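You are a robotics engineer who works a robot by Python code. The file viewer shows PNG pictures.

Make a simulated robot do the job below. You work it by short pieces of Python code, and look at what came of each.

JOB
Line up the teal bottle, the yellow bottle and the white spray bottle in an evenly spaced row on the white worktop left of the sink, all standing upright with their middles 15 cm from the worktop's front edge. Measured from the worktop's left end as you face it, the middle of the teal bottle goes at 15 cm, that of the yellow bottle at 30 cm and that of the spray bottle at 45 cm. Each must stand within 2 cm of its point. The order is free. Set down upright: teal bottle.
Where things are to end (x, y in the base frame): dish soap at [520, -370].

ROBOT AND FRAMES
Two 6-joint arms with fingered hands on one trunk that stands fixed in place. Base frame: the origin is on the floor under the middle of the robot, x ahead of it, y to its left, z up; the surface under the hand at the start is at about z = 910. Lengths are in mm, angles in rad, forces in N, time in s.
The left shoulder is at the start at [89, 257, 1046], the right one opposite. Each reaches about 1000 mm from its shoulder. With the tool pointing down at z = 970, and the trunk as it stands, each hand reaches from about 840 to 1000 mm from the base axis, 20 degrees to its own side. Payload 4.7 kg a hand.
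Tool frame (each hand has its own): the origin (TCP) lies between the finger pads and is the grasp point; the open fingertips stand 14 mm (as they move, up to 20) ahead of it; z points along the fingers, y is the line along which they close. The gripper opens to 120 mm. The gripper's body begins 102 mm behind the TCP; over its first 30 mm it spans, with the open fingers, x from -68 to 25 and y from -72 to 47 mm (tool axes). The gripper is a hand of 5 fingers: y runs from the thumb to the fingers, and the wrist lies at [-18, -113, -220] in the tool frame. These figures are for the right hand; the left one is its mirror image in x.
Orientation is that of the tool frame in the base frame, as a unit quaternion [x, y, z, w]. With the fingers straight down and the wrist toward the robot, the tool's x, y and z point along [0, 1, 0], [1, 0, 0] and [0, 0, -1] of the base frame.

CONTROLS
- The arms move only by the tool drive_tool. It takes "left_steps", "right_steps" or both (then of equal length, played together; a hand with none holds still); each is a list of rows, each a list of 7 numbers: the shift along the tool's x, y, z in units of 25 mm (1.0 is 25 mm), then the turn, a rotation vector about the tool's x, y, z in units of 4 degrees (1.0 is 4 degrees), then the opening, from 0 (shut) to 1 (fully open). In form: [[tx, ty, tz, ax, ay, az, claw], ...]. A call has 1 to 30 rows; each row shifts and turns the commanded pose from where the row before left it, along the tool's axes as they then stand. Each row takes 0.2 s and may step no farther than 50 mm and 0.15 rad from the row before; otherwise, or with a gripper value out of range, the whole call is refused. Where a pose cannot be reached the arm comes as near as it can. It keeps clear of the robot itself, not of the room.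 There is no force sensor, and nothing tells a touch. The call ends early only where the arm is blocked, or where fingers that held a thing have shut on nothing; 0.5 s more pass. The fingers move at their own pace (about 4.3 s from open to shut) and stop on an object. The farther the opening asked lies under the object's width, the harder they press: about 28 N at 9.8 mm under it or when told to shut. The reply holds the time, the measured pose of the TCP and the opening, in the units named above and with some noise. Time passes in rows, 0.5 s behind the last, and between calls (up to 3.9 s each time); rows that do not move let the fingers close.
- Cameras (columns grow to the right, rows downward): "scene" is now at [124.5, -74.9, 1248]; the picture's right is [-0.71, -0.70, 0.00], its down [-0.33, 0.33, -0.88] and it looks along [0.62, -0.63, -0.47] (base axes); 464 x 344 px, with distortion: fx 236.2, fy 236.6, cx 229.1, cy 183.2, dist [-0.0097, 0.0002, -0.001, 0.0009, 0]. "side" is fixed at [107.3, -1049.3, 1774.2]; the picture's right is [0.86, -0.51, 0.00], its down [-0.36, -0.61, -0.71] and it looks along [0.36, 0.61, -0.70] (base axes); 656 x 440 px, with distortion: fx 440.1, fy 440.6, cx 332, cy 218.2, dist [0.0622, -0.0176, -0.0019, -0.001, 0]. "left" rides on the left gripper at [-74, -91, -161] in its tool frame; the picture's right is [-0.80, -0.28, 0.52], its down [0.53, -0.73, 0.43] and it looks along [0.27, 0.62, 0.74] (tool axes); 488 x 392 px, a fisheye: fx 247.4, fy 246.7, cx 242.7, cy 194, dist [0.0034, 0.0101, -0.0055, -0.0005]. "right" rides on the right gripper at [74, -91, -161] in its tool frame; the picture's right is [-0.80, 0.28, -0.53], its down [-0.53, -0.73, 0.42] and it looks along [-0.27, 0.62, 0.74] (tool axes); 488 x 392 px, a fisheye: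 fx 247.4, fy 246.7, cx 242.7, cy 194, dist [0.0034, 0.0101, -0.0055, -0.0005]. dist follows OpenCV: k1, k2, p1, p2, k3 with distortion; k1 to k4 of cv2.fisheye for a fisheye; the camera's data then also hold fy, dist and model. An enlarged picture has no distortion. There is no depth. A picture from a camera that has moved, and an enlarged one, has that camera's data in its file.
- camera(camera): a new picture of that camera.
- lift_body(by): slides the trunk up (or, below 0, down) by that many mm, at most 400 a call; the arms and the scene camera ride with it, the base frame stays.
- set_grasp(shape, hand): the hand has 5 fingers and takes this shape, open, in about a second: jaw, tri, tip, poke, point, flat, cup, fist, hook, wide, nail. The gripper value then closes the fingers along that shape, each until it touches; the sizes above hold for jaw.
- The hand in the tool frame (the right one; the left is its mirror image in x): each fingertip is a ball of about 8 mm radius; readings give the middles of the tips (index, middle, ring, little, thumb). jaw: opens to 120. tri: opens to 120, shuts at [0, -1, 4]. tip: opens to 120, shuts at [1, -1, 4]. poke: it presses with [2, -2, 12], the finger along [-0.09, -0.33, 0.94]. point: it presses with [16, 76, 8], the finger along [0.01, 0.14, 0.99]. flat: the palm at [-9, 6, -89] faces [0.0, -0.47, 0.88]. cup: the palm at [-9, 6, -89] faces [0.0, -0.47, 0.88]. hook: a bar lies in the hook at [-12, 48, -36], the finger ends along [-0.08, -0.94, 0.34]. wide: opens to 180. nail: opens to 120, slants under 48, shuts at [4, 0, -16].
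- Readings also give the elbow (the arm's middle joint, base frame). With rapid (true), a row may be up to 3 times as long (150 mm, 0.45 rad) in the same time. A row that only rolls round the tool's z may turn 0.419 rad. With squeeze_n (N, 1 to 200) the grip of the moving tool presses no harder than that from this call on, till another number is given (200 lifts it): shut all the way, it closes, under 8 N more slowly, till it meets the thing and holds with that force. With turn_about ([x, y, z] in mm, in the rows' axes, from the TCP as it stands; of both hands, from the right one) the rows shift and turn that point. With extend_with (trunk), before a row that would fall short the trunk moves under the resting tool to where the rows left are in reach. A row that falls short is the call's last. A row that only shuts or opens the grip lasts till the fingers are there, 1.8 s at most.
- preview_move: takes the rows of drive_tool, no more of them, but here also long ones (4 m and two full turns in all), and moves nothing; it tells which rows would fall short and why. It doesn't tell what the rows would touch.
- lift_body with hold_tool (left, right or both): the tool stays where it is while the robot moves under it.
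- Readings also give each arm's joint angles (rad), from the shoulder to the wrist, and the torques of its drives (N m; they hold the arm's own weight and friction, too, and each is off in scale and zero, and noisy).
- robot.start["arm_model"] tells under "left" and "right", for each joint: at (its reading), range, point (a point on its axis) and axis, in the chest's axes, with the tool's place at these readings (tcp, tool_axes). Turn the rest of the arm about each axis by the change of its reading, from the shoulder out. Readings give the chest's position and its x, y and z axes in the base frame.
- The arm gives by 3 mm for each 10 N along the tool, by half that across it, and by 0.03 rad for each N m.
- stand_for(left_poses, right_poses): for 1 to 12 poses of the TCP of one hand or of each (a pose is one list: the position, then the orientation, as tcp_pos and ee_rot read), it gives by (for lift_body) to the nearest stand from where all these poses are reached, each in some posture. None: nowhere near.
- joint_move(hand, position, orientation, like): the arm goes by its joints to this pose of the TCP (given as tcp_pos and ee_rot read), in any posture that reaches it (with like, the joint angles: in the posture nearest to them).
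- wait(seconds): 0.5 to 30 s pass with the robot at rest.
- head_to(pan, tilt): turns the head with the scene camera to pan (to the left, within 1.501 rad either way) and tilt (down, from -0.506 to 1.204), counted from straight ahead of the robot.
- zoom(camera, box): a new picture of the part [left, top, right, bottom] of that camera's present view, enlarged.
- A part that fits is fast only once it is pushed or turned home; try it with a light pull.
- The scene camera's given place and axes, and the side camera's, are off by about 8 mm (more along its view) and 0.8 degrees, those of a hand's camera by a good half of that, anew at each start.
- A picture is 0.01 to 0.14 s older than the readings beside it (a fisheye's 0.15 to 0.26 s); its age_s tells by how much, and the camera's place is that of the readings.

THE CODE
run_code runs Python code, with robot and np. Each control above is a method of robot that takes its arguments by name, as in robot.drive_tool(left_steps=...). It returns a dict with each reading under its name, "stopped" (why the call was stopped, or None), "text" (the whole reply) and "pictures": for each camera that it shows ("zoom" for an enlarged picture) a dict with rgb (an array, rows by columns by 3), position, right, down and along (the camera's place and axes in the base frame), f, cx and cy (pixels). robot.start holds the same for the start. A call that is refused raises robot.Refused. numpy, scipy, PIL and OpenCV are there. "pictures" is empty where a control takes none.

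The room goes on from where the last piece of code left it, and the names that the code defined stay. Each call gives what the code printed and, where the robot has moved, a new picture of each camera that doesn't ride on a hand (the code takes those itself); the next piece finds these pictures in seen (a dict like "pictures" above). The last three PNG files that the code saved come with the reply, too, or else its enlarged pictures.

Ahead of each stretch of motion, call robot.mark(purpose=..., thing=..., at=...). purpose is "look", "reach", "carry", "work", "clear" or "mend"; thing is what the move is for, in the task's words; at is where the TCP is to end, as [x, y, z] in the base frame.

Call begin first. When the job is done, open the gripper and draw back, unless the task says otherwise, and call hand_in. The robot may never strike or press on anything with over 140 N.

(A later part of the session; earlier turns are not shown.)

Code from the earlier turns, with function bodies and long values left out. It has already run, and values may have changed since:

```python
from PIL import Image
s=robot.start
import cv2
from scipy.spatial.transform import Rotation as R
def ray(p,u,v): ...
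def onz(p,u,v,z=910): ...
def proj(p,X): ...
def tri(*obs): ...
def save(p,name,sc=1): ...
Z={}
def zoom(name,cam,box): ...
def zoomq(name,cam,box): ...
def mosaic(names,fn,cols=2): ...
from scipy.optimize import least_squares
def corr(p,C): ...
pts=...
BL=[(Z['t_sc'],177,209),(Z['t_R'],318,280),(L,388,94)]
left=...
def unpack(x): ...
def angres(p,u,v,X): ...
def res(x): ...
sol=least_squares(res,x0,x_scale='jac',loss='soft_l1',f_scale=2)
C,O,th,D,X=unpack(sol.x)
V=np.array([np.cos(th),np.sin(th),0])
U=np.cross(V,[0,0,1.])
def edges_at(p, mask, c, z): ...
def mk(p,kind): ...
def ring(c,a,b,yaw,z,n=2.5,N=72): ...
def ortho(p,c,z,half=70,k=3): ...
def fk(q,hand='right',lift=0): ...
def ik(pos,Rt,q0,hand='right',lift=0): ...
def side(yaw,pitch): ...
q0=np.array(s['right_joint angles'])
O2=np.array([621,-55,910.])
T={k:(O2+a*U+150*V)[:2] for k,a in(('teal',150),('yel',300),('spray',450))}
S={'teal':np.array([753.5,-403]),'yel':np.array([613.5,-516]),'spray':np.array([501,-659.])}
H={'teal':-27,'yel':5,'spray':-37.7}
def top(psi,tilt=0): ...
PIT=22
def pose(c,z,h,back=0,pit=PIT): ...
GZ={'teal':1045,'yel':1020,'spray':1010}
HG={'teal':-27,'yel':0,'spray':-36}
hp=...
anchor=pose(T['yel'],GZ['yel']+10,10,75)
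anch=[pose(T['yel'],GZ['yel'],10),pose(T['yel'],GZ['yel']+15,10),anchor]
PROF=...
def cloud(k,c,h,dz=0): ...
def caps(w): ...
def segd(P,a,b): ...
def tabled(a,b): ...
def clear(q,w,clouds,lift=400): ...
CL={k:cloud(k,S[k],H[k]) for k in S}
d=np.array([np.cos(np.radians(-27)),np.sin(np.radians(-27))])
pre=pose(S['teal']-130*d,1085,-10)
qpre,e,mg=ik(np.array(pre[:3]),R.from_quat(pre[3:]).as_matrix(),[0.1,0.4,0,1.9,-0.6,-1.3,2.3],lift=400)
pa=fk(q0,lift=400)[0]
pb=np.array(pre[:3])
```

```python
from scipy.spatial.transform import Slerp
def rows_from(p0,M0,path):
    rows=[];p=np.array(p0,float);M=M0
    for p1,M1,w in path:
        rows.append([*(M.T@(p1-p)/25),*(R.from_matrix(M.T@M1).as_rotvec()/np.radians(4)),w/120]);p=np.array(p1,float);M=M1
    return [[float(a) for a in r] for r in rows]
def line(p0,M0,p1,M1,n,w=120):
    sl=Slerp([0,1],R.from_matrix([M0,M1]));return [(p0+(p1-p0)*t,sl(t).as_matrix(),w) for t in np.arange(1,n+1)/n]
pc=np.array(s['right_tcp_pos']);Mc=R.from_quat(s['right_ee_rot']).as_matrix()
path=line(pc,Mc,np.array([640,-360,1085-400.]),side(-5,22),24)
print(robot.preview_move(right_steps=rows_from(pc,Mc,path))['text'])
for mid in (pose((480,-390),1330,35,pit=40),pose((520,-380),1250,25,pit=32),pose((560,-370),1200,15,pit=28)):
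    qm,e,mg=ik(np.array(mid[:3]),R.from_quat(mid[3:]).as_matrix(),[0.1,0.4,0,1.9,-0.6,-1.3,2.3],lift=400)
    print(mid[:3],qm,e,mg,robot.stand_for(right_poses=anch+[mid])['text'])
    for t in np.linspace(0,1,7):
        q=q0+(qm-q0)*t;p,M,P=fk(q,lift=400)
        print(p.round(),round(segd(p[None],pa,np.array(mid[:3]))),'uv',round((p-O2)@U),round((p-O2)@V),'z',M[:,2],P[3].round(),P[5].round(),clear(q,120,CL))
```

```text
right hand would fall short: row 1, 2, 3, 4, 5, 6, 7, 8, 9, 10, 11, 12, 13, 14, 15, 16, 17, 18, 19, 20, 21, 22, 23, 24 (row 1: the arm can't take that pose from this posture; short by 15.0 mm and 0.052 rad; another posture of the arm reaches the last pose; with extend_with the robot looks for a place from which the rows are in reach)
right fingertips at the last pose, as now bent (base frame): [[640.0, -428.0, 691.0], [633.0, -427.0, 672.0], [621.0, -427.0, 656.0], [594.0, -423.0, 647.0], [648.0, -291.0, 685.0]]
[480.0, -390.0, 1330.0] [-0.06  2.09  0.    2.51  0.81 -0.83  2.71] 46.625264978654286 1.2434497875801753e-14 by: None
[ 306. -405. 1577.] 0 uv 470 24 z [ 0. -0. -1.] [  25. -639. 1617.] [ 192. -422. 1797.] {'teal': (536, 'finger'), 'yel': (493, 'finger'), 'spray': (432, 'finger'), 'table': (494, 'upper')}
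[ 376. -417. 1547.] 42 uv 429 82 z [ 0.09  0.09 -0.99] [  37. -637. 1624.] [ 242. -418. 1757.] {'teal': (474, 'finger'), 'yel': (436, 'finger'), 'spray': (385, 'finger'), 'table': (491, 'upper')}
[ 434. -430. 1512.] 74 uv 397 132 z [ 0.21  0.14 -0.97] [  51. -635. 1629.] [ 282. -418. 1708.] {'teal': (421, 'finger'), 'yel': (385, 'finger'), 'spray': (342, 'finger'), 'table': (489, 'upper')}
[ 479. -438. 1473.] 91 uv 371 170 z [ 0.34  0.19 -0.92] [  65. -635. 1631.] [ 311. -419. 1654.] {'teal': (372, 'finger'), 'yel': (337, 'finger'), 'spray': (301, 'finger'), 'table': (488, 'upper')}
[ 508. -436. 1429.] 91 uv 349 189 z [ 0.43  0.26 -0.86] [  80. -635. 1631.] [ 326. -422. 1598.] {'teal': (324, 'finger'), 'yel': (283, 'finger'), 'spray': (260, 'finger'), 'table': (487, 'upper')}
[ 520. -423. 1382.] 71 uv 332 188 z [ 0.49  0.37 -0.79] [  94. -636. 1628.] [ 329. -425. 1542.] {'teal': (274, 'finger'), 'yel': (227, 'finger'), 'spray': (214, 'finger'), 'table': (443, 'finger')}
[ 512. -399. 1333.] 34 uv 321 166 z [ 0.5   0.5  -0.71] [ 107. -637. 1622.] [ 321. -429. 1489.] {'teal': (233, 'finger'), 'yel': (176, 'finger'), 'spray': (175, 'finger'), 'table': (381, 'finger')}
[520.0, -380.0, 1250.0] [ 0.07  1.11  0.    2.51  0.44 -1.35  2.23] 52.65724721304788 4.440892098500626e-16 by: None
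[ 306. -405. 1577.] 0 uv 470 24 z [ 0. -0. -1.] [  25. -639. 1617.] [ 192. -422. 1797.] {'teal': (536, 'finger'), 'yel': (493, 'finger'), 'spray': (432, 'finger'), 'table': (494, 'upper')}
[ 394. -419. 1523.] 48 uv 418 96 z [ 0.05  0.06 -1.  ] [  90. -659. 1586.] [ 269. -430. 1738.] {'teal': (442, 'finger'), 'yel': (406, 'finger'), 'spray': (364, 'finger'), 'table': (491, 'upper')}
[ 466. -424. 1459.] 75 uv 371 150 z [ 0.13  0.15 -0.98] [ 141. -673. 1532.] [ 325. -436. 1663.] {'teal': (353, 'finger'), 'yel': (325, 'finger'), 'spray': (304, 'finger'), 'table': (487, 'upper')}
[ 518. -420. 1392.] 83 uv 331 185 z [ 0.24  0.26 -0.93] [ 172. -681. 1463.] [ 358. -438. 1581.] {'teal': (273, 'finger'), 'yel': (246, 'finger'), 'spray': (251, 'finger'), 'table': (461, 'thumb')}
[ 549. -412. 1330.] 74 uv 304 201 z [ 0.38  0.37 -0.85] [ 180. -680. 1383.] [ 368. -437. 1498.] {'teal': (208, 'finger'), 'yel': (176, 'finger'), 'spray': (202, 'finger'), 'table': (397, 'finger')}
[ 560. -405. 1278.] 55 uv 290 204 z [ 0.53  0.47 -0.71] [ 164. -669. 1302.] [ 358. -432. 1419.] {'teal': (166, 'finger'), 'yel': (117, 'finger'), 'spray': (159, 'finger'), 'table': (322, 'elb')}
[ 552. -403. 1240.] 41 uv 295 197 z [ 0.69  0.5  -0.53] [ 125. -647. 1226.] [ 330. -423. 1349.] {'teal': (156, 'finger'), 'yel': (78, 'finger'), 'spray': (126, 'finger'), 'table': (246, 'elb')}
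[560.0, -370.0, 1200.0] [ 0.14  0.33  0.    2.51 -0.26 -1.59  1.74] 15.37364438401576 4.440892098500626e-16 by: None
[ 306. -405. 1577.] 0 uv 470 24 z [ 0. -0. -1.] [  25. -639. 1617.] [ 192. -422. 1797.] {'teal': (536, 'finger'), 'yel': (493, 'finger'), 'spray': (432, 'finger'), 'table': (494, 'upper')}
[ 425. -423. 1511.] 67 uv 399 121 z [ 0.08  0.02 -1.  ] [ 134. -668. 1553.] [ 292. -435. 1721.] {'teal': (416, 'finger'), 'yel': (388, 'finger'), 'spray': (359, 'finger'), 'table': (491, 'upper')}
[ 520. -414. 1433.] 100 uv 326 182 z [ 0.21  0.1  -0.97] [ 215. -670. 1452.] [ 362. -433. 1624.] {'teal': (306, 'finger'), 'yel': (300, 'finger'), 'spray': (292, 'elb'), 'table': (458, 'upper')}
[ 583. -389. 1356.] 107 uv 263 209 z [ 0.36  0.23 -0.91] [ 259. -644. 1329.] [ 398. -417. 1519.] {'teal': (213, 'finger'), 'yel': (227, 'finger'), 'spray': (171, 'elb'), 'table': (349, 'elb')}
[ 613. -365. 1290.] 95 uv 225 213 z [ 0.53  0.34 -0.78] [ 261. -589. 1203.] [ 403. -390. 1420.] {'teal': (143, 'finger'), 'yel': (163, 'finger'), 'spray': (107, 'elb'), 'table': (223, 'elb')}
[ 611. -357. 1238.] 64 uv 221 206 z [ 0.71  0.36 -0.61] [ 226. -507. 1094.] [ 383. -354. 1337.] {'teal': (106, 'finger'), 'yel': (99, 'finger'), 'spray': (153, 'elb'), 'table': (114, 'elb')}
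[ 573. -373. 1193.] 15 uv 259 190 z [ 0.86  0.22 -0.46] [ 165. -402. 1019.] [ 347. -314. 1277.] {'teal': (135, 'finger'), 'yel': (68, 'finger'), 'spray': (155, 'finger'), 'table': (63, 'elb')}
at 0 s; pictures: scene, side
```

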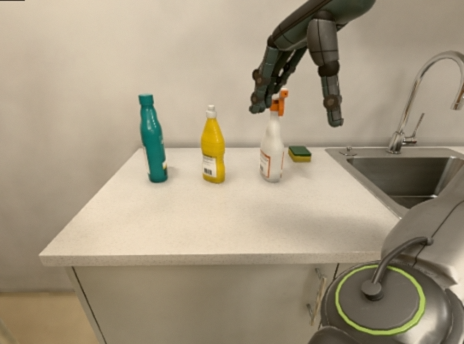

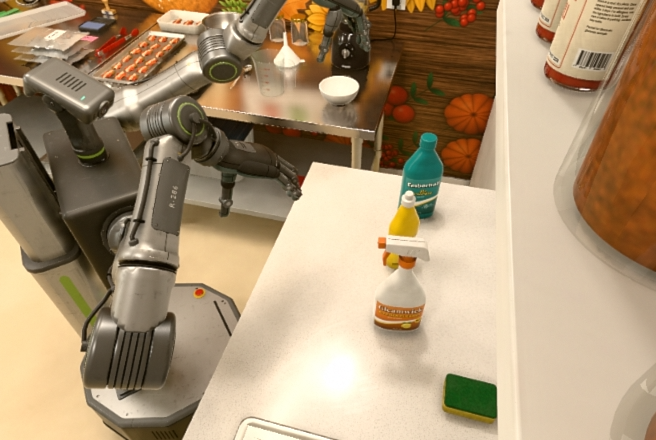

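```python
import itertools
out=[]
for x,y,z,h,pt in itertools.product((570,600,630),(-350,-320,-290),(1070,1110,1150),(5,15,25),(22,)):
    qm,e,mg=ik(np.array([x,y,z]),side(h,pt),[0.1,0.1,0,2.1,-0.6,-1.2,1.8],lift=400)
    if e>.5 or mg<.12 or qm[1]<-0.08: continue
    cs=[];dev=0;vm=0
    for t in np.linspace(0.3,1,15):
        q=q0+(qm-q0)*t;p,M,P=fk(q,lift=400);c=clear(q,120,CL);cs.append([c[k][0] for k in c]);dev=max(dev,segd(p[None],pa,np.array([x,y,z])));vm=max(vm,(p-O2)@V)
    out.append((np.min(cs),x,y,z,h,pt,np.min(cs,0),round(dev),round(vm),qm))
out.sort(key=lambda a:-a[0])
for o in out: print(*o)
```

```text
64 570 -320 1110 25 22 [ 64  77 101  68] 134 196 [-0.09  0.16  0.    2.37 -0.2  -1.06  1.65]
64 570 -290 1110 25 22 [ 75 107  98  64] 133 185 [-0.09  0.02  0.    2.37 -0.24 -1.05  1.54]
62 600 -320 1150 25 22 [63 78 97 62] 115 203 [ 0.04  0.21  0.    2.38 -0.18 -1.21  1.68]
60 600 -290 1150 25 22 [ 72 106  94  60] 117 192 [ 0.05  0.07  0.    2.39 -0.24 -1.2   1.57]
59 600 -320 1150 15 22 [59 85 92 59] 132 213 [ 0.06  0.02  0.    2.37 -0.43 -1.24  1.65]
56 570 -320 1110 15 22 [56 83 96 62] 150 205 [-0.07 -0.03  0.    2.36 -0.44 -1.08  1.65]
56 600 -350 1150 15 22 [56 58 96 61] 129 225 [ 0.06  0.16  0.    2.37 -0.37 -1.27  1.75]
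55 600 -290 1110 25 22 [ 55 100  90  63] 136 202 [-0.02  0.04  0.    2.31 -0.25 -1.05  1.57]
54 570 -290 1070 25 22 [54 98 94 66] 155 198 [-0.15 -0.01  0.    2.28 -0.25 -0.9   1.55]
54 600 -350 1150 5 22 [54 64 89 59] 151 241 [ 0.09 -0.01  0.    2.34 -0.62 -1.28  1.74]
53 570 -350 1110 15 22 [53 55 98 66] 149 218 [-0.08  0.11  0.    2.36 -0.39 -1.11  1.75]
51 630 -290 1150 25 22 [ 51 103  90  61] 120 210 [ 0.11  0.09  0.    2.31 -0.25 -1.19  1.6 ]
50 600 -350 1150 25 22 [ 59  50 103  68] 115 217 [ 0.03  0.34  0.    2.36 -0.13 -1.19  1.78]
49 570 -350 1110 25 22 [ 60  49 108  75] 135 211 [-0.1   0.29  0.    2.35 -0.16 -1.05  1.76]
47 630 -290 1150 15 22 [ 47 107  87  61] 139 223 [ 0.13 -0.08  0.    2.29 -0.51 -1.19  1.6 ]
46 570 -320 1070 25 22 [46 69 98 73] 156 210 [-0.15  0.12  0.    2.28 -0.22 -0.91  1.65]
45 600 -320 1110 25 22 [45 71 95 66] 135 214 [-0.02  0.17  0.    2.3  -0.2  -1.06  1.67]
44 570 -350 1110 5 22 [44 58 92 60] 170 232 [-0.05 -0.06  0.    2.33 -0.64 -1.13  1.76]
42 630 -320 1150 25 22 [42 73 90 62] 118 222 [ 0.1   0.22  0.    2.3  -0.18 -1.19  1.69]
40 570 -350 1070 25 22 [ 40  40 104  76] 158 225 [-0.15  0.24  0.    2.26 -0.19 -0.91  1.75]
40 600 -350 1110 25 22 [40 42 98 69] 136 228 [-0.03  0.29  0.    2.29 -0.16 -1.05  1.76]
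40 630 -350 1150 5 22 [40 57 84 62] 153 263 [ 0.15  0.02  0.    2.26 -0.63 -1.28  1.78]
40 630 -350 1150 15 22 [40 51 88 60] 131 246 [ 0.12  0.17  0.    2.29 -0.37 -1.25  1.77]
39 630 -320 1150 15 22 [39 79 87 61] 135 233 [ 0.12  0.05  0.    2.3  -0.44 -1.23  1.68]
38 600 -320 1110 15 22 [38 74 89 63] 152 225 [-0.01 -0.    0.    2.29 -0.46 -1.09  1.68]
38 630 -350 1150 25 22 [38 44 93 64] 117 236 [ 0.09  0.34  0.    2.29 -0.13 -1.18  1.78]
35 570 -320 1070 15 22 [35 71 91 65] 173 221 [-0.13 -0.05  0.    2.27 -0.47 -0.94  1.69]
35 600 -350 1110 15 22 [35 46 92 63] 150 237 [-0.01  0.12  0.    2.29 -0.4  -1.12  1.77]
34 600 -290 1070 25 22 [34 92 87 64] 158 216 [-0.08  0.02  0.    2.22 -0.27 -0.91  1.58]
33 630 -290 1110 25 22 [33 98 85 60] 140 221 [ 0.04  0.06  0.    2.23 -0.26 -1.05  1.6 ]
32 570 -350 1070 15 22 [32 43 95 69] 171 234 [-0.13  0.08  0.    2.27 -0.43 -0.97  1.78]
30 600 -350 1110 5 22 [30 49 86 62] 171 254 [ 0.02 -0.03  0.    2.26 -0.65 -1.15  1.8 ]
25 600 -320 1070 25 22 [25 64 90 66] 158 229 [-0.08  0.13  0.    2.21 -0.23 -0.92  1.67]
24 630 -320 1110 25 22 [24 70 87 62] 139 233 [ 0.04  0.18  0.    2.23 -0.21 -1.05  1.68]
23 570 -350 1070 5 22 [23 44 87 63] 191 250 [-0.1  -0.08  0.    2.24 -0.67 -1.    1.84]
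23 600 -350 1070 25 22 [23 35 95 72] 159 243 [-0.08  0.24  0.    2.2  -0.19 -0.91  1.76]
20 630 -350 1110 25 22 [20 40 90 67] 139 247 [ 0.03  0.29  0.    2.21 -0.16 -1.04  1.77]
18 600 -350 1070 15 22 [18 38 87 65] 173 254 [-0.06  0.09  0.    2.2  -0.43 -0.98  1.81]
18 630 -350 1110 5 22 [18 44 81 59] 173 276 [ 0.09 -0.01  0.    2.19 -0.65 -1.16  1.84]
18 630 -350 1110 15 22 [18 44 85 62] 152 258 [ 0.05  0.14  0.    2.22 -0.4  -1.12  1.79]
18 630 -320 1110 15 22 [18 71 83 59] 155 246 [ 0.06  0.02  0.    2.22 -0.46 -1.09  1.72]
16 600 -320 1070 15 22 [16 65 86 62] 174 242 [-0.06 -0.02  0.    2.21 -0.48 -0.95  1.73]
14 600 -350 1070 5 22 [14 37 83 61] 192 272 [-0.03 -0.05  0.    2.18 -0.69 -1.02  1.88]
14 630 -290 1070 25 22 [14 86 80 62] 162 237 [-0.01  0.04  0.    2.15 -0.28 -0.91  1.62]
9 630 -350 1070 5 22 [ 9 35 76 61] 195 294 [ 0.04 -0.02  0.    2.1  -0.69 -1.04  1.91]
5 630 -350 1070 25 22 [ 5 32 85 67] 162 262 [-0.02  0.25  0.    2.13 -0.19 -0.91  1.77]
5 630 -320 1070 25 22 [ 5 61 84 64] 162 249 [-0.01  0.14  0.    2.14 -0.24 -0.92  1.69]
4 630 -350 1070 15 22 [ 4 36 81 62] 176 275 [ 0.    0.11  0.    2.13 -0.44 -0.99  1.83]
-3 630 -320 1070 15 22 [-3 62 78 62] 178 263 [ 0.01  0.    0.    2.14 -0.5  -0.96  1.77]
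at 0 s; pictures: none, as the robot has not moved
```

```python
robot.mark(purpose='reach',thing='teal bottle',at=[753.5,-403,1045])
r=robot.lift_body(by=400)
print(r['text'])
mid=pose((595,-320),1150,20)
qm,e,mg=ik(np.array(mid[:3]),R.from_quat(mid[3:]).as_matrix(),[0.1,0.1,0,2.1,-0.6,-1.2,1.8],lift=400)
print(qm,e,mg,robot.stand_for(right_poses=[mid])['text'])
```

```text
t: 5.6
left_tcp_pos: [703.4, -97.4, 1663.5]
left_ee_rot: [0.707, 0.708, 0.0, -0.001]
left_grip_width: 119.7
left_shape: jaw
left_fingertips: [[-6.9, 67.9, 4.8], [13.1, 68.2, 4.3], [33.2, 69.2, 0.0], [50.7, 66.9, -21.5], [-0.1, -68.3, 3.5]]
left_joint angles: [2.122, 0.035, 0.0, 0.572, 0.215, -1.96, 0.536]
left_joint torques: [26.02, 10.85, -0.58, 4.86, -0.44, 1.67, 0.14]
left_elbow: [425.9, 77.4, 1642.2]
right_tcp_pos: [309.8, -409.5, 1575.1]
right_ee_rot: [0.707, 0.708, 0.001, 0.0]
right_grip_width: 119.5
right_shape: jaw
right_fingertips: [[6.7, 68.0, 4.2], [-12.7, 67.9, 4.5], [-32.7, 69.0, -0.1], [-50.8, 67.5, -21.8], [0.4, -68.7, 3.2]]
right_joint angles: [1.073, 2.087, 0.0, 2.173, 2.173, -1.646, 0.813]
right_joint torques: [3.1, 8.52, -0.04, -7.21, -1.15, 1.24, -0.07]
right_elbow: [24.7, -640.8, 1614.3]
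trunk travel left (down, up): [-890.0, 50.0]
chest position: [4.4, -4.8, 1412.4]
chest axes: [[1.0, 0.0, -0.0027], [0.0, 1.0, 0.0025], [0.0027, -0.0025, 1.0]]
head pan, tilt: [-0.792, 0.482]
[ 0.04  0.11  0.    2.39 -0.31 -1.23  1.65] 1.1783737857420023e-13 0.12169029565404443 by: 0.0
at 6 s; pictures: scene, side
```

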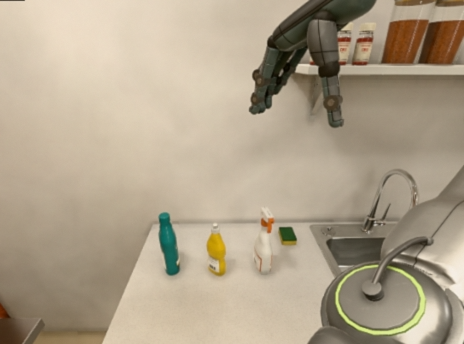

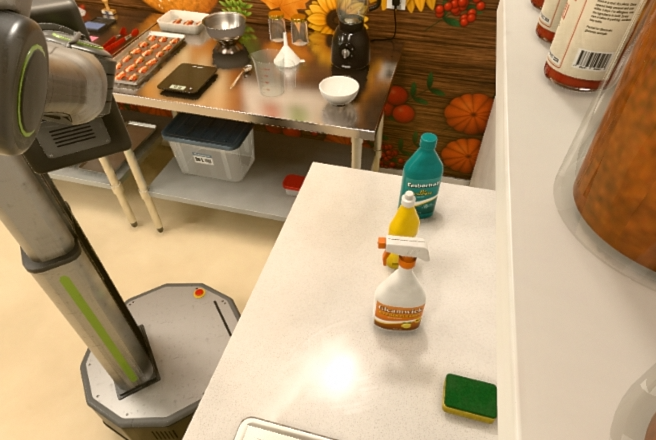

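```python
zoomq('t2','scene',[135,205,205,280]);zoomq('y2','scene',[185,215,250,280]);zoomq('s2','scene',[232,202,302,280])
mosaic(['t2','y2','s2'],'m1.png',3)
r=robot.joint_move(hand='right',position=mid[:3],orientation=mid[3:],like=[float(a) for a in qm])
def show(r):
    print('t',r['t'],'stopped',r['stopped'],'\ntcp',r['right_tcp_pos'],r['right_ee_rot'],'w',r['right_grip_width'],'\ntips',r['right_fingertips'],'\nq',r['right_joint angles'],'\ntq',r['right_joint torques'],'elbow',r['right_elbow'],'chest',r['chest position'])
show(r)
hp=robot.camera(camera='right')['pictures']['right'];hp['cam']='right';Z['h1']=hp;save(hp,'h.png',2)
```

```text
m1.png cell 500 400
Traceback (most recent call last):
  File "code19", line 4, in <module>
    r=robot.joint_move(hand='right',position=mid[:3],orientation=mid[3:],like=[float(a) for a in qm])
Refused: it found no way there; nothing moved
at 6 s; pictures: scene, side, m1.png
```

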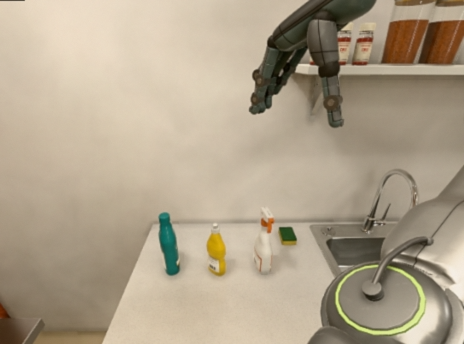

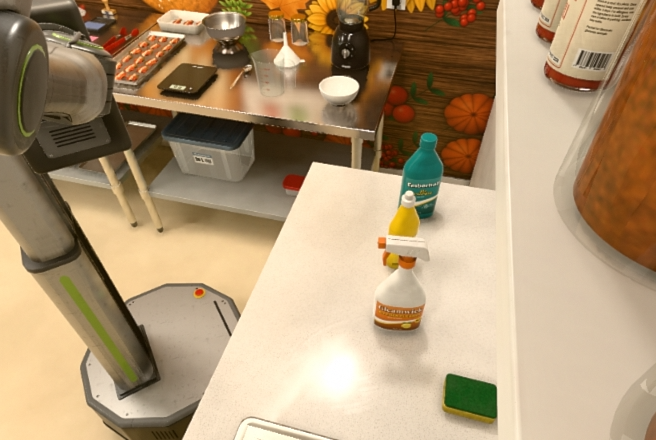

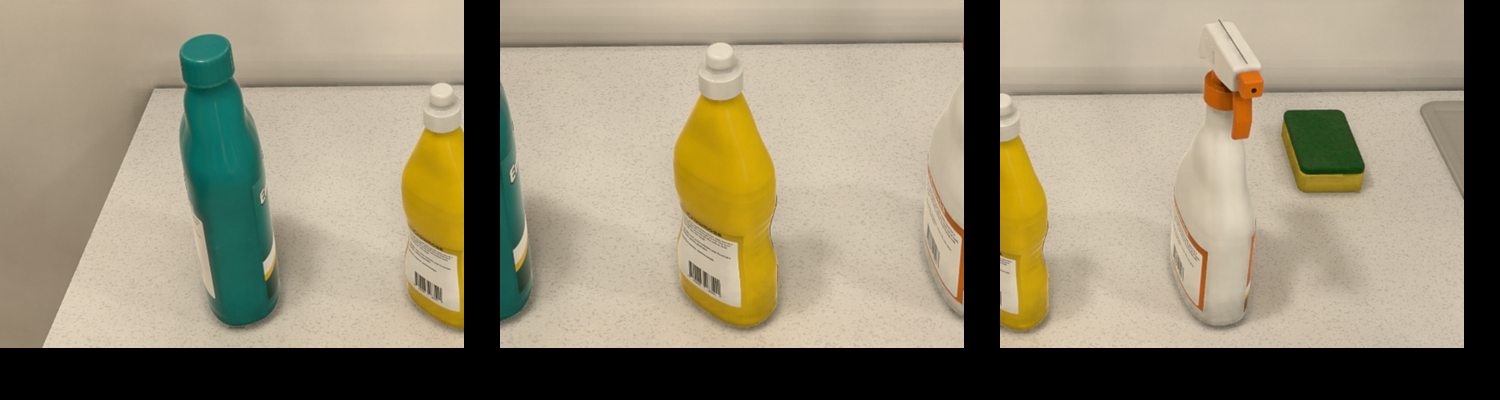

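```python
def show(r):
    print('t',r['t'],'stopped',r['stopped'],'\ntcp',r['right_tcp_pos'],r['right_ee_rot'],'w',r['right_grip_width'],'\ntips',r['right_fingertips'],'\nq',r['right_joint angles'],'\ntq',r['right_joint torques'],'elbow',r['right_elbow'],'chest',r['chest position'])
def topose(p,M): return [float(a) for a in np.concatenate([p,R.from_matrix(M).as_quat()])]
pc=np.array(r['right_tcp_pos']);Mc=R.from_quat(r['right_ee_rot']).as_matrix()
for t in np.linspace(0,1,11):
    q=q0+(qm-q0)*t;p,M,P=fk(q,lift=400);print(round(t,1),q,p,robot.stand_for(right_poses=[topose(p,M)])['text'])
off=pc-fk(q0,lift=400)[0]
path=[]
for t in np.arange(1,25)/24:
    p,M,P=fk(q0+(qm-q0)*t,lift=400);path.append((p+off*(1-t),M,120))
print(robot.preview_move(right_steps=rows_from(pc,Mc,path))['text'])
```

```text
0.0 [ 1.07  2.09  0.    2.17  2.17 -1.65  0.81] [ 306.24 -404.83 1577.36] by: 0.0
0.1 [ 0.97  1.89  0.    2.19  1.92 -1.6   0.9 ] [ 390.43 -412.29 1540.14] by: 0.0
0.2 [ 0.87  1.69  0.    2.22  1.67 -1.56  0.98] [ 465.59 -407.79 1493.71] by: 0.0
0.3 [ 0.76  1.49  0.    2.24  1.43 -1.52  1.06] [ 528.63 -393.64 1442.01] by: 0.0
0.4 [ 0.66  1.3   0.    2.26  1.18 -1.48  1.15] [ 577.87 -373.27 1389.14] by: 0.0
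0.5 [ 0.56  1.1   0.    2.28  0.93 -1.44  1.23] [ 612.93 -350.78 1338.49] by: 0.0
0.6 [ 0.45  0.9   0.    2.3   0.68 -1.4   1.32] [ 634.33 -330.38 1292.2 ] by: 0.0
0.7 [ 0.35  0.7   0.    2.33  0.44 -1.36  1.4 ] [ 642.9  -315.66 1250.91] by: 0.0
0.8 [ 0.25  0.51  0.    2.35  0.19 -1.31  1.49] [ 639.23 -308.93 1214.11] by: 0.0
0.9 [ 0.15  0.31  0.    2.37 -0.06 -1.27  1.57] [ 623.36 -310.79 1180.72] by: 0.0
1.0 [ 0.04  0.11  0.    2.39 -0.31 -1.23  1.65] [ 595. -320. 1150.] by: 0.0
every row is in reach
right fingertips at the last pose, as now bent (base frame): [[623.0, -380.0, 1156.0], [616.0, -382.0, 1137.0], [605.0, -388.0, 1121.0], [579.0, -395.0, 1112.0], [573.0, -253.0, 1150.0]]
at 6 s; pictures: scene, side
```

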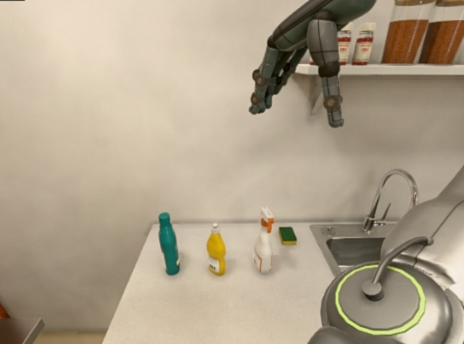

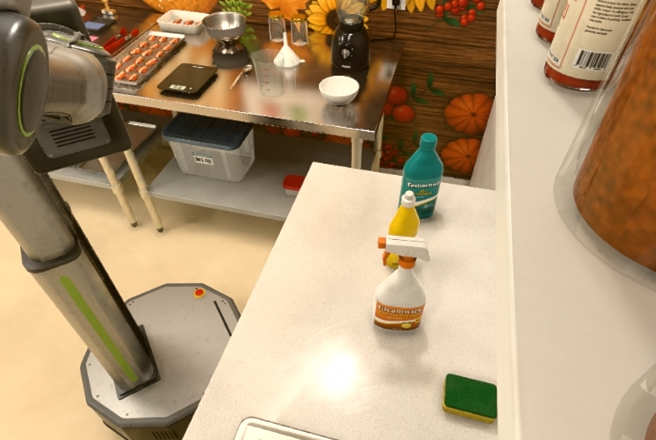

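```python
from scipy.interpolate import CubicSpline,PchipInterpolator
def dirv(h): return np.array([np.cos(np.radians(h)),np.sin(np.radians(h)),0])
def P3(c,z): return np.array([c[0],c[1],z],float)
seed=[0.1,0.1,0,2.1,-0.6,-1.2,1.8]
G=P3(S['teal'],1045)
pre_p=G-95*dirv(-25)+[0,0,22];pre_h=-19
qa=q0+(qm-q0)*.3;qb=q0+(qm-q0)*.6
qc=ik(np.array([636,-333,1165.]),side(8,27),seed,lift=400)[0]
qd=ik(pre_p,side(pre_h,22),seed,lift=400)[0]
qs=np.array([q0,qa,qb,qc,qd]);tt=np.concatenate([[0],np.cumsum(np.linalg.norm(np.diff(qs,axis=0),axis=1))]);cs=CubicSpline(tt/tt[-1],qs,bc_type='natural')
def ease(n,a=.2):
    t=(np.arange(n)+.5)/n;v=np.minimum(1,np.minimum(t,1-t)/a);return np.cumsum(v)/v.sum()
path=[]
for t in ease(26,.15):
    q=cs(t);p,M,P=fk(q,lift=400);w=120 if t<.6 else 100;path.append((p+off*(1-t),M,w))
    print(p.round(),q,clear(q,w,CL))
rows=rows_from(pc,Mc,path);A=np.array(rows);print('max step',np.linalg.norm(A[:,:3],axis=1).max()*25,np.radians(np.linalg.norm(A[:,3:6],axis=1).max()*4))
print(robot.preview_move(right_steps=rows)['text'])
ext=path[1::2]+[(G-40*dirv(-26)+[0,0,5],side(-24,22),100),(G,side(-26,22),100)]+line(G+[0,0,20],side(-26,22),P3(T['teal'],1065),side(30,22),10,100)+[(P3(T['teal'],1045),side(30,22),100)]
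print(robot.preview_move(right_steps=rows_from(pc,Mc,ext))['text'])
q=qd
for p,M,w in ext[13:]:
    q,e,mg=ik(p,M,q,lift=400);print(p.round(),q,clear(q,w,CL))
```

```text
[ 313. -406. 1575.] [ 1.06  2.07  0.    2.17  2.15 -1.64  0.82] {'teal': (530, 'finger'), 'yel': (487, 'finger'), 'spray': (428, 'finger'), 'table': (494, 'upper')}
[ 333. -409. 1567.] [ 1.04  2.02  0.    2.18  2.09 -1.63  0.84] {'teal': (512, 'finger'), 'yel': (472, 'finger'), 'spray': (417, 'finger'), 'table': (493, 'upper')}
[ 366. -412. 1552.] [ 1.    1.95  0.    2.19  1.99 -1.62  0.87] {'teal': (481, 'finger'), 'yel': (446, 'finger'), 'spray': (401, 'finger'), 'table': (493, 'upper')}
[ 410. -413. 1529.] [ 0.95  1.84  0.    2.2   1.86 -1.6   0.91] {'teal': (438, 'finger'), 'yel': (411, 'finger'), 'spray': (380, 'finger'), 'table': (492, 'upper')}
[ 456. -409. 1501.] [ 0.88  1.72  0.    2.21  1.71 -1.57  0.97] {'teal': (391, 'finger'), 'yel': (374, 'finger'), 'spray': (361, 'finger'), 'table': (488, 'upper')}
[ 497. -402. 1470.] [ 0.82  1.6   0.    2.23  1.56 -1.55  1.02] {'teal': (345, 'finger'), 'yel': (339, 'finger'), 'spray': (334, 'elb'), 'table': (475, 'upper')}
[ 533. -392. 1438.] [ 0.75  1.48  0.    2.24  1.41 -1.52  1.07] {'teal': (302, 'finger'), 'yel': (307, 'finger'), 'spray': (282, 'elb'), 'table': (453, 'upper')}
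[ 564. -380. 1405.] [ 0.69  1.36  0.    2.25  1.26 -1.49  1.13] {'teal': (260, 'finger'), 'yel': (277, 'finger'), 'spray': (231, 'elb'), 'table': (415, 'elb')}
[ 590. -367. 1373.] [ 0.62  1.25  0.    2.26  1.11 -1.46  1.18] {'teal': (220, 'finger'), 'yel': (251, 'finger'), 'spray': (183, 'elb'), 'table': (364, 'elb')}
[ 610. -354. 1342.] [ 0.56  1.13  0.    2.27  0.96 -1.43  1.24] {'teal': (183, 'finger'), 'yel': (226, 'finger'), 'spray': (141, 'elb'), 'table': (312, 'elb')}
[ 625. -341. 1313.] [ 0.5   1.    0.    2.29  0.81 -1.41  1.28] {'teal': (150, 'finger'), 'yel': (202, 'finger'), 'spray': (109, 'elb'), 'table': (260, 'elb')}
[ 636. -328. 1287.] [ 0.44  0.88  0.    2.31  0.65 -1.4   1.32] {'teal': (123, 'finger'), 'yel': (182, 'finger'), 'spray': (96, 'elb'), 'table': (209, 'elb')}
[ 643. -316. 1266.] [ 0.39  0.74  0.    2.33  0.48 -1.39  1.36] {'teal': (102, 'finger'), 'yel': (168, 'finger'), 'spray': (106, 'elb'), 'table': (161, 'elb')}
[ 646. -308. 1249.] [ 0.35  0.61  0.    2.35  0.31 -1.4   1.39] {'teal': (87, 'finger'), 'yel': (151, 'finger'), 'spray': (138, 'elb'), 'table': (119, 'elb')}
[ 646. -305. 1235.] [ 0.32  0.48  0.    2.37  0.14 -1.41  1.42] {'teal': (77, 'finger'), 'yel': (134, 'finger'), 'spray': (178, 'elb'), 'table': (85, 'elb')}
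[ 644. -306. 1221.] [ 0.29  0.35  0.    2.37 -0.04 -1.42  1.45] {'teal': (77, 'finger'), 'yel': (121, 'finger'), 'spray': (219, 'elb'), 'table': (62, 'elb')}
[ 641. -312. 1207.] [ 0.26  0.23  0.    2.37 -0.21 -1.43  1.49] {'teal': (76, 'finger'), 'yel': (107, 'finger'), 'spray': (230, 'palm'), 'table': (62, 'elb')}
[ 638. -320. 1190.] [ 0.24  0.13  0.    2.35 -0.37 -1.44  1.55] {'teal': (75, 'finger'), 'yel': (96, 'finger'), 'spray': (228, 'palm'), 'table': (78, 'elb')}
[ 636. -330. 1171.] [ 0.23  0.04  0.    2.31 -0.53 -1.43  1.63] {'teal': (74, 'finger'), 'yel': (91, 'finger'), 'spray': (227, 'finger'), 'table': (97, 'elb')}
[ 637. -340. 1150.] [ 0.23 -0.02  0.    2.24 -0.67 -1.42  1.72] {'teal': (78, 'finger'), 'yel': (83, 'finger'), 'spray': (222, 'finger'), 'table': (110, 'elb')}
[ 642. -349. 1129.] [ 0.23 -0.06  0.    2.16 -0.81 -1.4   1.84] {'teal': (74, 'finger'), 'yel': (76, 'finger'), 'spray': (220, 'finger'), 'table': (114, 'elb')}
[ 649. -357. 1107.] [ 0.23 -0.09  0.    2.06 -0.93 -1.37  1.97] {'teal': (66, 'finger'), 'yel': (70, 'finger'), 'spray': (221, 'finger'), 'table': (112, 'elb')}
[ 656. -362. 1089.] [ 0.24 -0.11  0.    1.96 -1.04 -1.33  2.09] {'teal': (58, 'finger'), 'yel': (68, 'finger'), 'spray': (220, 'finger'), 'table': (107, 'elb')}
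[ 662. -363. 1077.] [ 0.24 -0.12  0.    1.88 -1.12 -1.31  2.19] {'teal': (53, 'finger'), 'yel': (66, 'finger'), 'spray': (221, 'finger'), 'table': (104, 'elb')}
[ 666. -363. 1069.] [ 0.25 -0.13  0.    1.84 -1.16 -1.29  2.24] {'teal': (49, 'finger'), 'yel': (66, 'finger'), 'spray': (223, 'finger'), 'table': (102, 'elb')}
[ 667. -363. 1067.] [ 0.25 -0.13  0.    1.82 -1.18 -1.29  2.26] {'teal': (48, 'finger'), 'yel': (66, 'finger'), 'spray': (224, 'finger'), 'table': (101, 'elb')}
max step 53.62815691615452 0.15764958961956088
right hand would fall short: row 26 (row 26: the arm would meet the robot's body; short by 3.0 mm and 0.017 rad; the last pose is in reach with the trunk moved by -100.0 mm; with extend_with the robot looks for a place from which the rows are in reach)
right fingertips at the last pose, as now bent (base frame): [[650.0, -428.0, 1073.0], [643.0, -426.0, 1054.0], [632.0, -423.0, 1038.0], [607.0, -412.0, 1029.0], [691.0, -297.0, 1067.0]]
right hand would fall short: row 13 (row 13: the arm would meet the robot's body; short by 4.0 mm and 0.017 rad; another posture of the arm reaches the last pose; with extend_with the robot looks for a place from which the rows are in reach)
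right fingertips at the last pose, as now bent (base frame): [[659.0, -322.0, 1051.0], [654.0, -325.0, 1032.0], [644.0, -332.0, 1016.0], [619.0, -344.0, 1007.0], [588.0, -205.0, 1045.0]]
[ 718. -385. 1050.] [ 0.38 -0.04  0.    1.58 -1.18 -1.37  2.43] {'teal': (22, 'finger'), 'yel': (53, 'finger'), 'spray': (231, 'finger'), 'table': (71, 'elb')}
[ 754. -403. 1045.] [ 0.47  0.01  0.    1.42 -1.14 -1.4   2.53] {'teal': (18, 'thumb'), 'yel': (53, 'finger'), 'spray': (238, 'finger'), 'table': (68, 'elb')}
[ 740. -389. 1065.] [ 0.41 -0.    0.    1.58 -1.1  -1.34  2.39] {'teal': (13, 'finger'), 'yel': (55, 'finger'), 'spray': (237, 'finger'), 'table': (71, 'elb')}
[ 727. -376. 1065.] [ 0.35 -0.02  0.    1.68 -1.06 -1.26  2.3 ] {'teal': (6, 'finger'), 'yel': (58, 'finger'), 'spray': (237, 'finger'), 'table': (72, 'elb')}
[ 714. -362. 1065.] [ 0.28 -0.04  0.    1.77 -0.99 -1.18  2.21] {'teal': (0, 'finger'), 'yel': (63, 'finger'), 'spray': (237, 'finger'), 'table': (76, 'elb')}
[ 701. -349. 1065.] [ 0.22 -0.05  0.    1.85 -0.91 -1.11  2.11] {'teal': (-2, 'finger'), 'yel': (69, 'finger'), 'spray': (239, 'finger'), 'table': (83, 'elb')}
[ 687. -335. 1065.] [ 0.17 -0.05  0.    1.93 -0.82 -1.05  2.01] {'teal': (3, 'finger'), 'yel': (75, 'finger'), 'spray': (242, 'finger'), 'table': (90, 'elb')}
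[ 674. -321. 1065.] [ 0.12 -0.05  0.    1.99 -0.71 -1.    1.91] {'teal': (13, 'finger'), 'yel': (83, 'finger'), 'spray': (245, 'finger'), 'table': (96, 'elb')}
[ 661. -308. 1065.] [ 0.07 -0.04  0.    2.04 -0.58 -0.95  1.81] {'teal': (25, 'finger'), 'yel': (92, 'finger'), 'spray': (249, 'palm'), 'table': (102, 'elb')}
[ 648. -294. 1065.] [ 0.03 -0.02  0.    2.09 -0.45 -0.92  1.71] {'teal': (40, 'finger'), 'yel': (101, 'finger'), 'spray': (251, 'palm'), 'table': (105, 'finger')}
[ 634. -281. 1065.] [-0.   -0.    0.    2.13 -0.32 -0.89  1.61] {'teal': (57, 'finger'), 'yel': (112, 'finger'), 'spray': (254, 'palm'), 'table': (105, 'finger')}
[ 621. -267. 1065.] [-0.03  0.02  0.    2.16 -0.18 -0.88  1.51] {'teal': (74, 'finger'), 'yel': (123, 'finger'), 'spray': (257, 'palm'), 'table': (105, 'finger')}
[ 621. -267. 1045.] [-0.05  0.01  0.    2.11 -0.18 -0.81  1.52] {'teal': (74, 'finger'), 'yel': (123, 'finger'), 'spray': (255, 'palm'), 'table': (85, 'finger')}
at 6 s; pictures: scene, side
```

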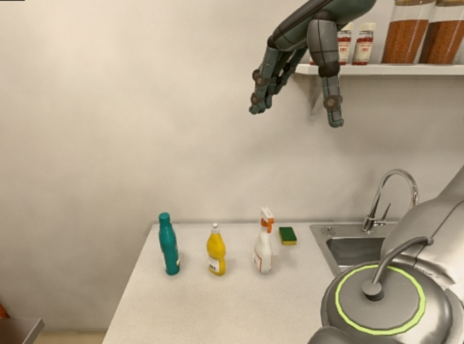

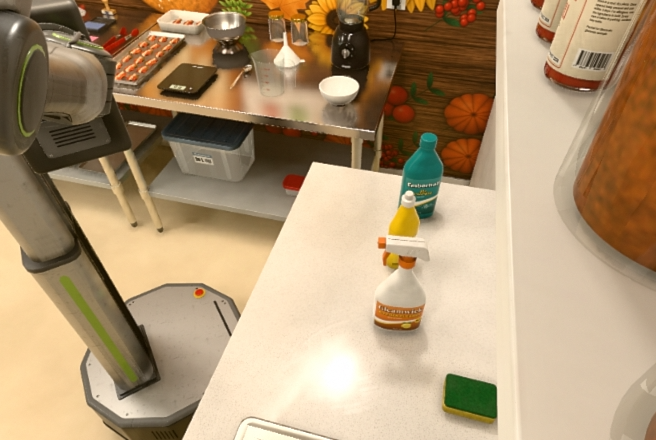

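```python
pre_p=G-88*dirv(-23)+[0,0,20];pre_h=-12
qc=ik(np.array([636,-335,1165.]),side(12,27),seed,lift=400)[0]
qd=ik(pre_p,side(pre_h,22),seed,lift=400)[0]
qs=np.array([q0,qa,qb,qc,qd]);tt=np.concatenate([[0],np.cumsum(np.linalg.norm(np.diff(qs,axis=0),axis=1))]);cs=CubicSpline(tt/tt[-1],qs,bc_type='natural')
path=[];mc=[]
for t in ease(29,.15):
    q=cs(t);p,M,P=fk(q,lift=400);w=120 if t<.6 else 100;path.append((p+off*(1-t),M,w));mc.append([v[0] for v in clear(q,w,CL).values()])
print(np.min(mc,0),qd)
rows=rows_from(pc,Mc,path);A=np.array(rows);print('max step',np.linalg.norm(A[:,:3],axis=1).max()*25,np.radians(np.linalg.norm(A[:,3:6],axis=1).max()*4))
t1=robot.preview_move(right_steps=rows)['text'];print(t1)
ext=path[::2]+[(G-40*dirv(-26)+[0,0,5],side(-20,22),100),(G,side(-25,22),100)]+line(G+[0,0,20],side(-25,22),P3(T['teal'],1065),side(32,22),10,100)+[(P3(T['teal'],1045),side(32,22),100)]
t2=robot.preview_move(right_steps=rows_from(pc,Mc,ext))['text'];print(t2)
def hand(name):
    hp=robot.camera(camera='right')['pictures']['right'];hp['cam']='right';Z[name]=hp;save(hp,'h.png',2);return hp
if 'every row' in t1 and 'every row' in t2 and np.min(mc)>30:
    r=robot.drive_tool(right_steps=rows);show(r);print('want',path[-1][0],R.from_matrix(path[-1][1]).as_quat())
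    hand('h1')
```

```text
[39 55 96 60] [ 0.21 -0.08  0.    1.87 -1.04 -1.21  2.19]
max step 46.90877392460073 0.1379981583310529
every row is in reach
right fingertips at the last pose, as now bent (base frame): [[663.0, -435.0, 1071.0], [656.0, -434.0, 1052.0], [644.0, -432.0, 1036.0], [618.0, -425.0, 1027.0], [688.0, -300.0, 1065.0]]
every row is in reach
right fingertips at the last pose, as now bent (base frame): [[661.0, -320.0, 1051.0], [656.0, -324.0, 1032.0], [646.0, -331.0, 1016.0], [622.0, -344.0, 1007.0], [586.0, -206.0, 1045.0]]
t 12.5 stopped None 
tcp [671.4, -367.8, 1065.6] [0.825, -0.089, 0.556, 0.058] w 99.1 
tips [[6.9, 58.7, 4.7], [-12.9, 58.9, 4.8], [-32.3, 58.9, -0.4], [-49.8, 58.5, -16.1], [-0.2, -59.6, 3.1]] 
q [0.199, -0.094, 0.0, 1.894, -1.047, -1.206, 2.173] 
tq [15.71, -2.0, -0.11, 9.38, -1.61, 1.43, -0.24] elbow [183.6, -223.5, 1003.9] chest [5.0, -1.5, 1414.4]
want [ 672.5  -368.62 1065.  ] [ 0.82 -0.09  0.56  0.06]
at 13 s; pictures: scene, side, h.png
```

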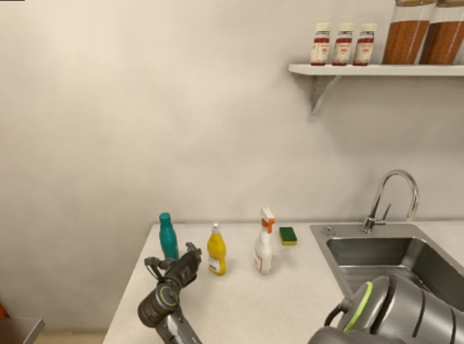

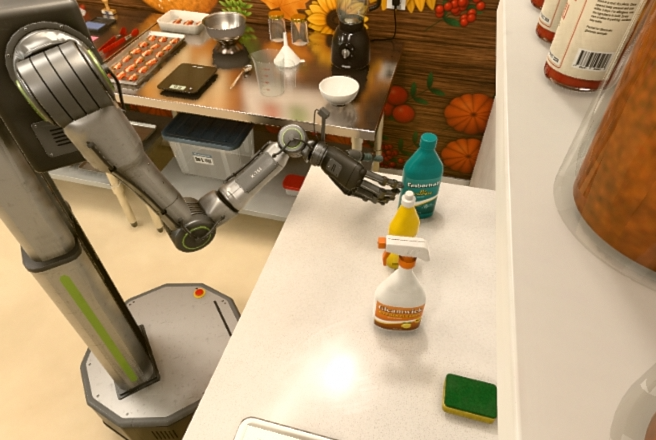

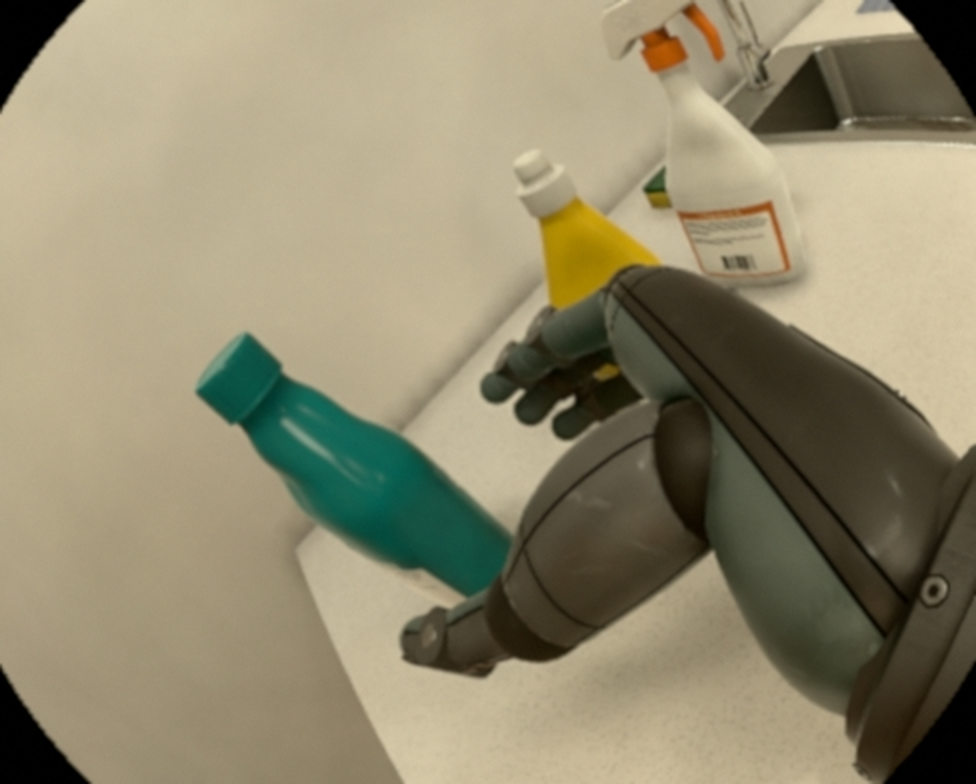

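```python
zoomq('t3','right',[85,150,165,230]);zoomq('y3','right',[240,60,310,130]);zoomq('s3','right',[295,0,375,70]);zoomq('bl3','right',[120,245,180,305])
mosaic(['t3','y3','s3','bl3'],'m1.png')
def overlay(p,items,fn,sc=2):
    im=cv2.resize(p['rgb'],None,fx=sc,fy=sc,interpolation=cv2.INTER_CUBIC)
    for cl in items:
        for a,b in (proj(corr(p,C),cl)+.5)*sc-.5:
            if 0<=a<im.shape[1] and 0<=b<im.shape[0]: im[int(b),int(a)]=(255,0,0)
    Image.fromarray(im).save(fn)
overlay(Z['h1'],CL.values(),'m2.png')
print(proj(corr(Z['t3'],C),X['teal']),proj(corr(Z['y3'],C),X['yel']),proj(corr(Z['s3'],C),[501,-659,1121]),proj(corr(Z['bl3'],C),O+D*V))
print(proj(corr(Z['t2'],C),X['teal']),proj(corr(Z['y2'],C),X['yel']),proj(corr(Z['s2'],C),X['noz']),proj(corr(Z['t2'],C),O+D*V))
```

```text
m1.png cell 500 500
[[194.5  170.02]] [[170.43 136.73]] [[203.35 259.29]] [[254.66 203.78]]
[[203.37  48.79]] [[217.47  51.08]] [[250.97  91.02]] [[153.33  86.24]]
at 13 s; pictures: m1.png, m2.png
```

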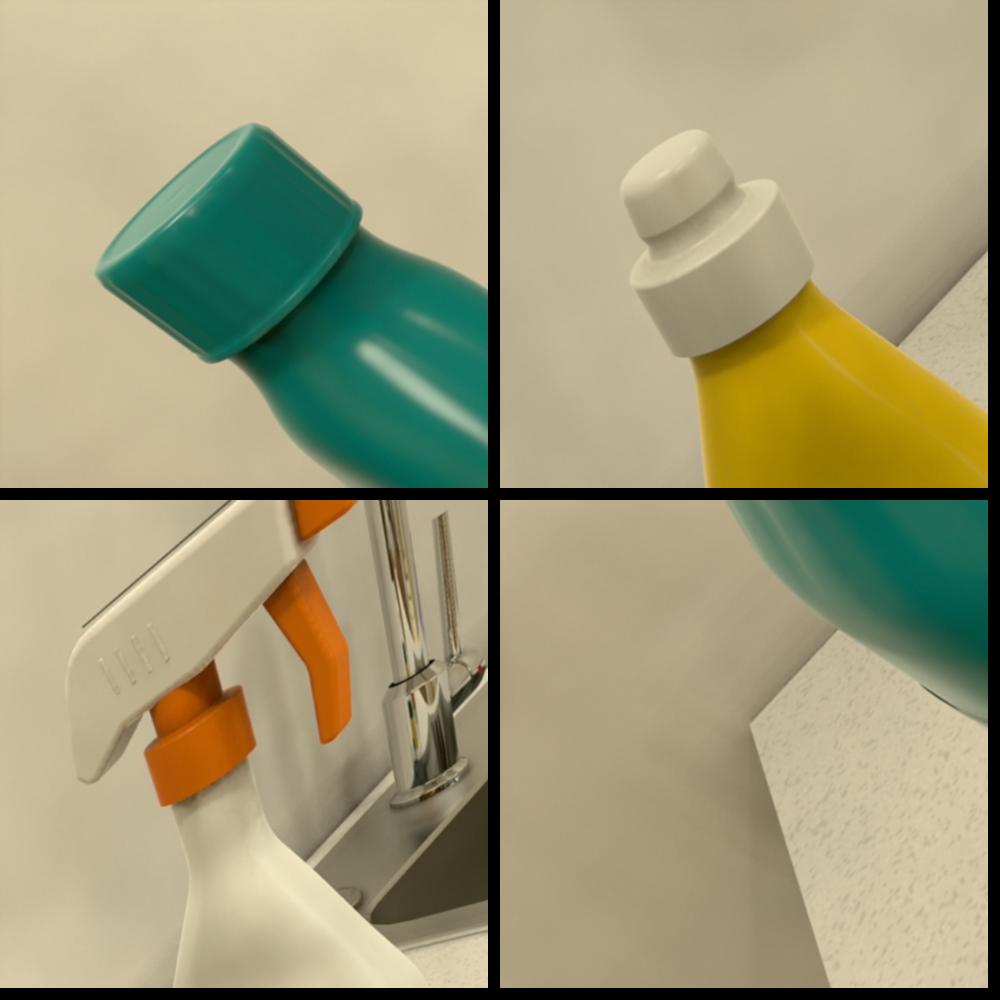

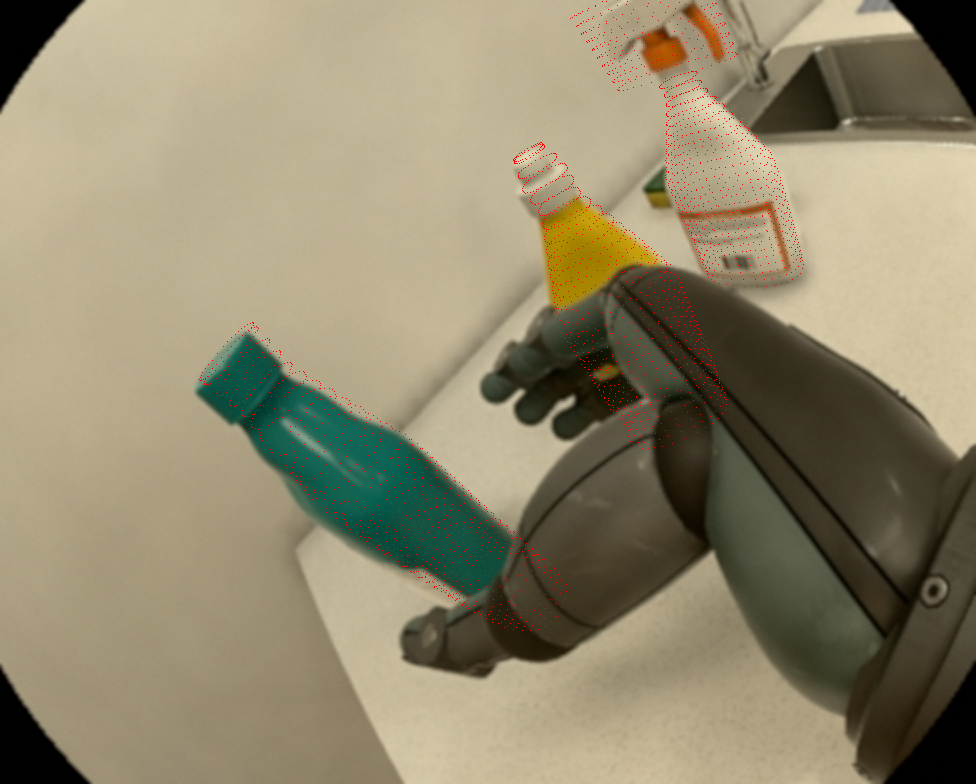

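```python
pts['teal']+=[(Z['t2'],205.5,47),(Z['t3'],174,196)]
pts['yel']+=[(Z['y2'],219.5,50),(Z['y3'],160,155)]
pts['noz']+=[(Z['s2'],253.5,90)]
pts['collar']=[(Z['s_sc'],232,85),(Z['s_sd'],338,128),(Z['s2'],223,90),(Z['s3'],200,247)]
pts['trig']=[(Z['s_sc'],250,112),(Z['s_sd'],248,149),(Z['s2'],241,137),(Z['s3'],333,237)]
BL+=[(Z['t2'],154,88),(Z['bl3'],250,224)]
left+=[(Z['t2'],42,347),(Z['bl3'],331,487),(Z['h1'],201,391)]
x1=np.concatenate([sol.x,tri(*pts['collar'])[0],tri(*pts['trig'])[0]])
_ang=angres
def angres(p,u,v,X):
    o,r_=ray(p,u,v);d=(X-o);d/=np.linalg.norm(d);return (d-r_)/max(0.002,1.0/p['f'])
sol2=least_squares(res,x1,x_scale='jac',loss='soft_l1',f_scale=2)
C,O,th,D,X=unpack(sol2.x)
print(sol2.cost,C,O,np.degrees(th),D,X,sep='\n')
print('sd',np.sqrt(np.diag(np.linalg.inv(sol2.jac.T@sol2.jac)))[24:38])
V=np.array([np.cos(th),np.sin(th),0]);U=np.cross(V,[0,0,1.])
for a in(150,300,450):print(O+a*U+150*V)
pc=np.array(r['right_tcp_pos']);Mc=R.from_quat(r['right_ee_rot']).as_matrix()
print((proj(corr(Z['h1'],C),pc+np.array(r['right_fingertips'])@Mc.T)+.5)*2)
```

```text
11.351853521407968
{'scene': array([ 2.71,  2.23, -6.45, -0.06,  0.43,  0.23]), 'side': array([ 1.54, -2.42,  7.48, -0.29, -0.27,  0.01]), 'left': array([-2.41, -0.73,  1.64,  0.15, -0.06,  0.09]), 'right': array([ 2.98, -2.14,  2.95,  0.15, -0.13,  0.16])}
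[621.46 -54.78 909.39]
-44.984246418916925
620.9642993798024
{'teal': array([ 756.4 , -402.04, 1160.63]), 'yel': array([ 614.99, -515.41, 1134.37]), 'noz': array([ 454.83, -623.53, 1168.9 ]), 'spFR': array([ 464.93, -856.78,  942.34]), 'spFL': array([ 505.27, -815.29,  942.87]), 'spBL': array([ 568.99, -878.76,  942.09]), 'plug': array([  395.52, -1030.08,   938.63]), 'collar': array([ 502.35, -656.39, 1125.87]), 'trig': array([ 469.06, -635.49, 1109.09])}
sd [1.76 1.61 1.84 0.   2.8  1.72 1.56 1.71 1.29 1.92 1.72 1.6  2.03 2.01]
[ 621.52 -266.91  909.39]
[ 515.49 -373.    909.39]
[ 409.45 -479.1   909.39]
[[497.35 385.22]
 [530.38 407.  ]
 [567.63 423.4 ]
 [615.47 430.07]
 [425.03 638.79]]
at 13 s; pictures: none, as the robot has not moved
```

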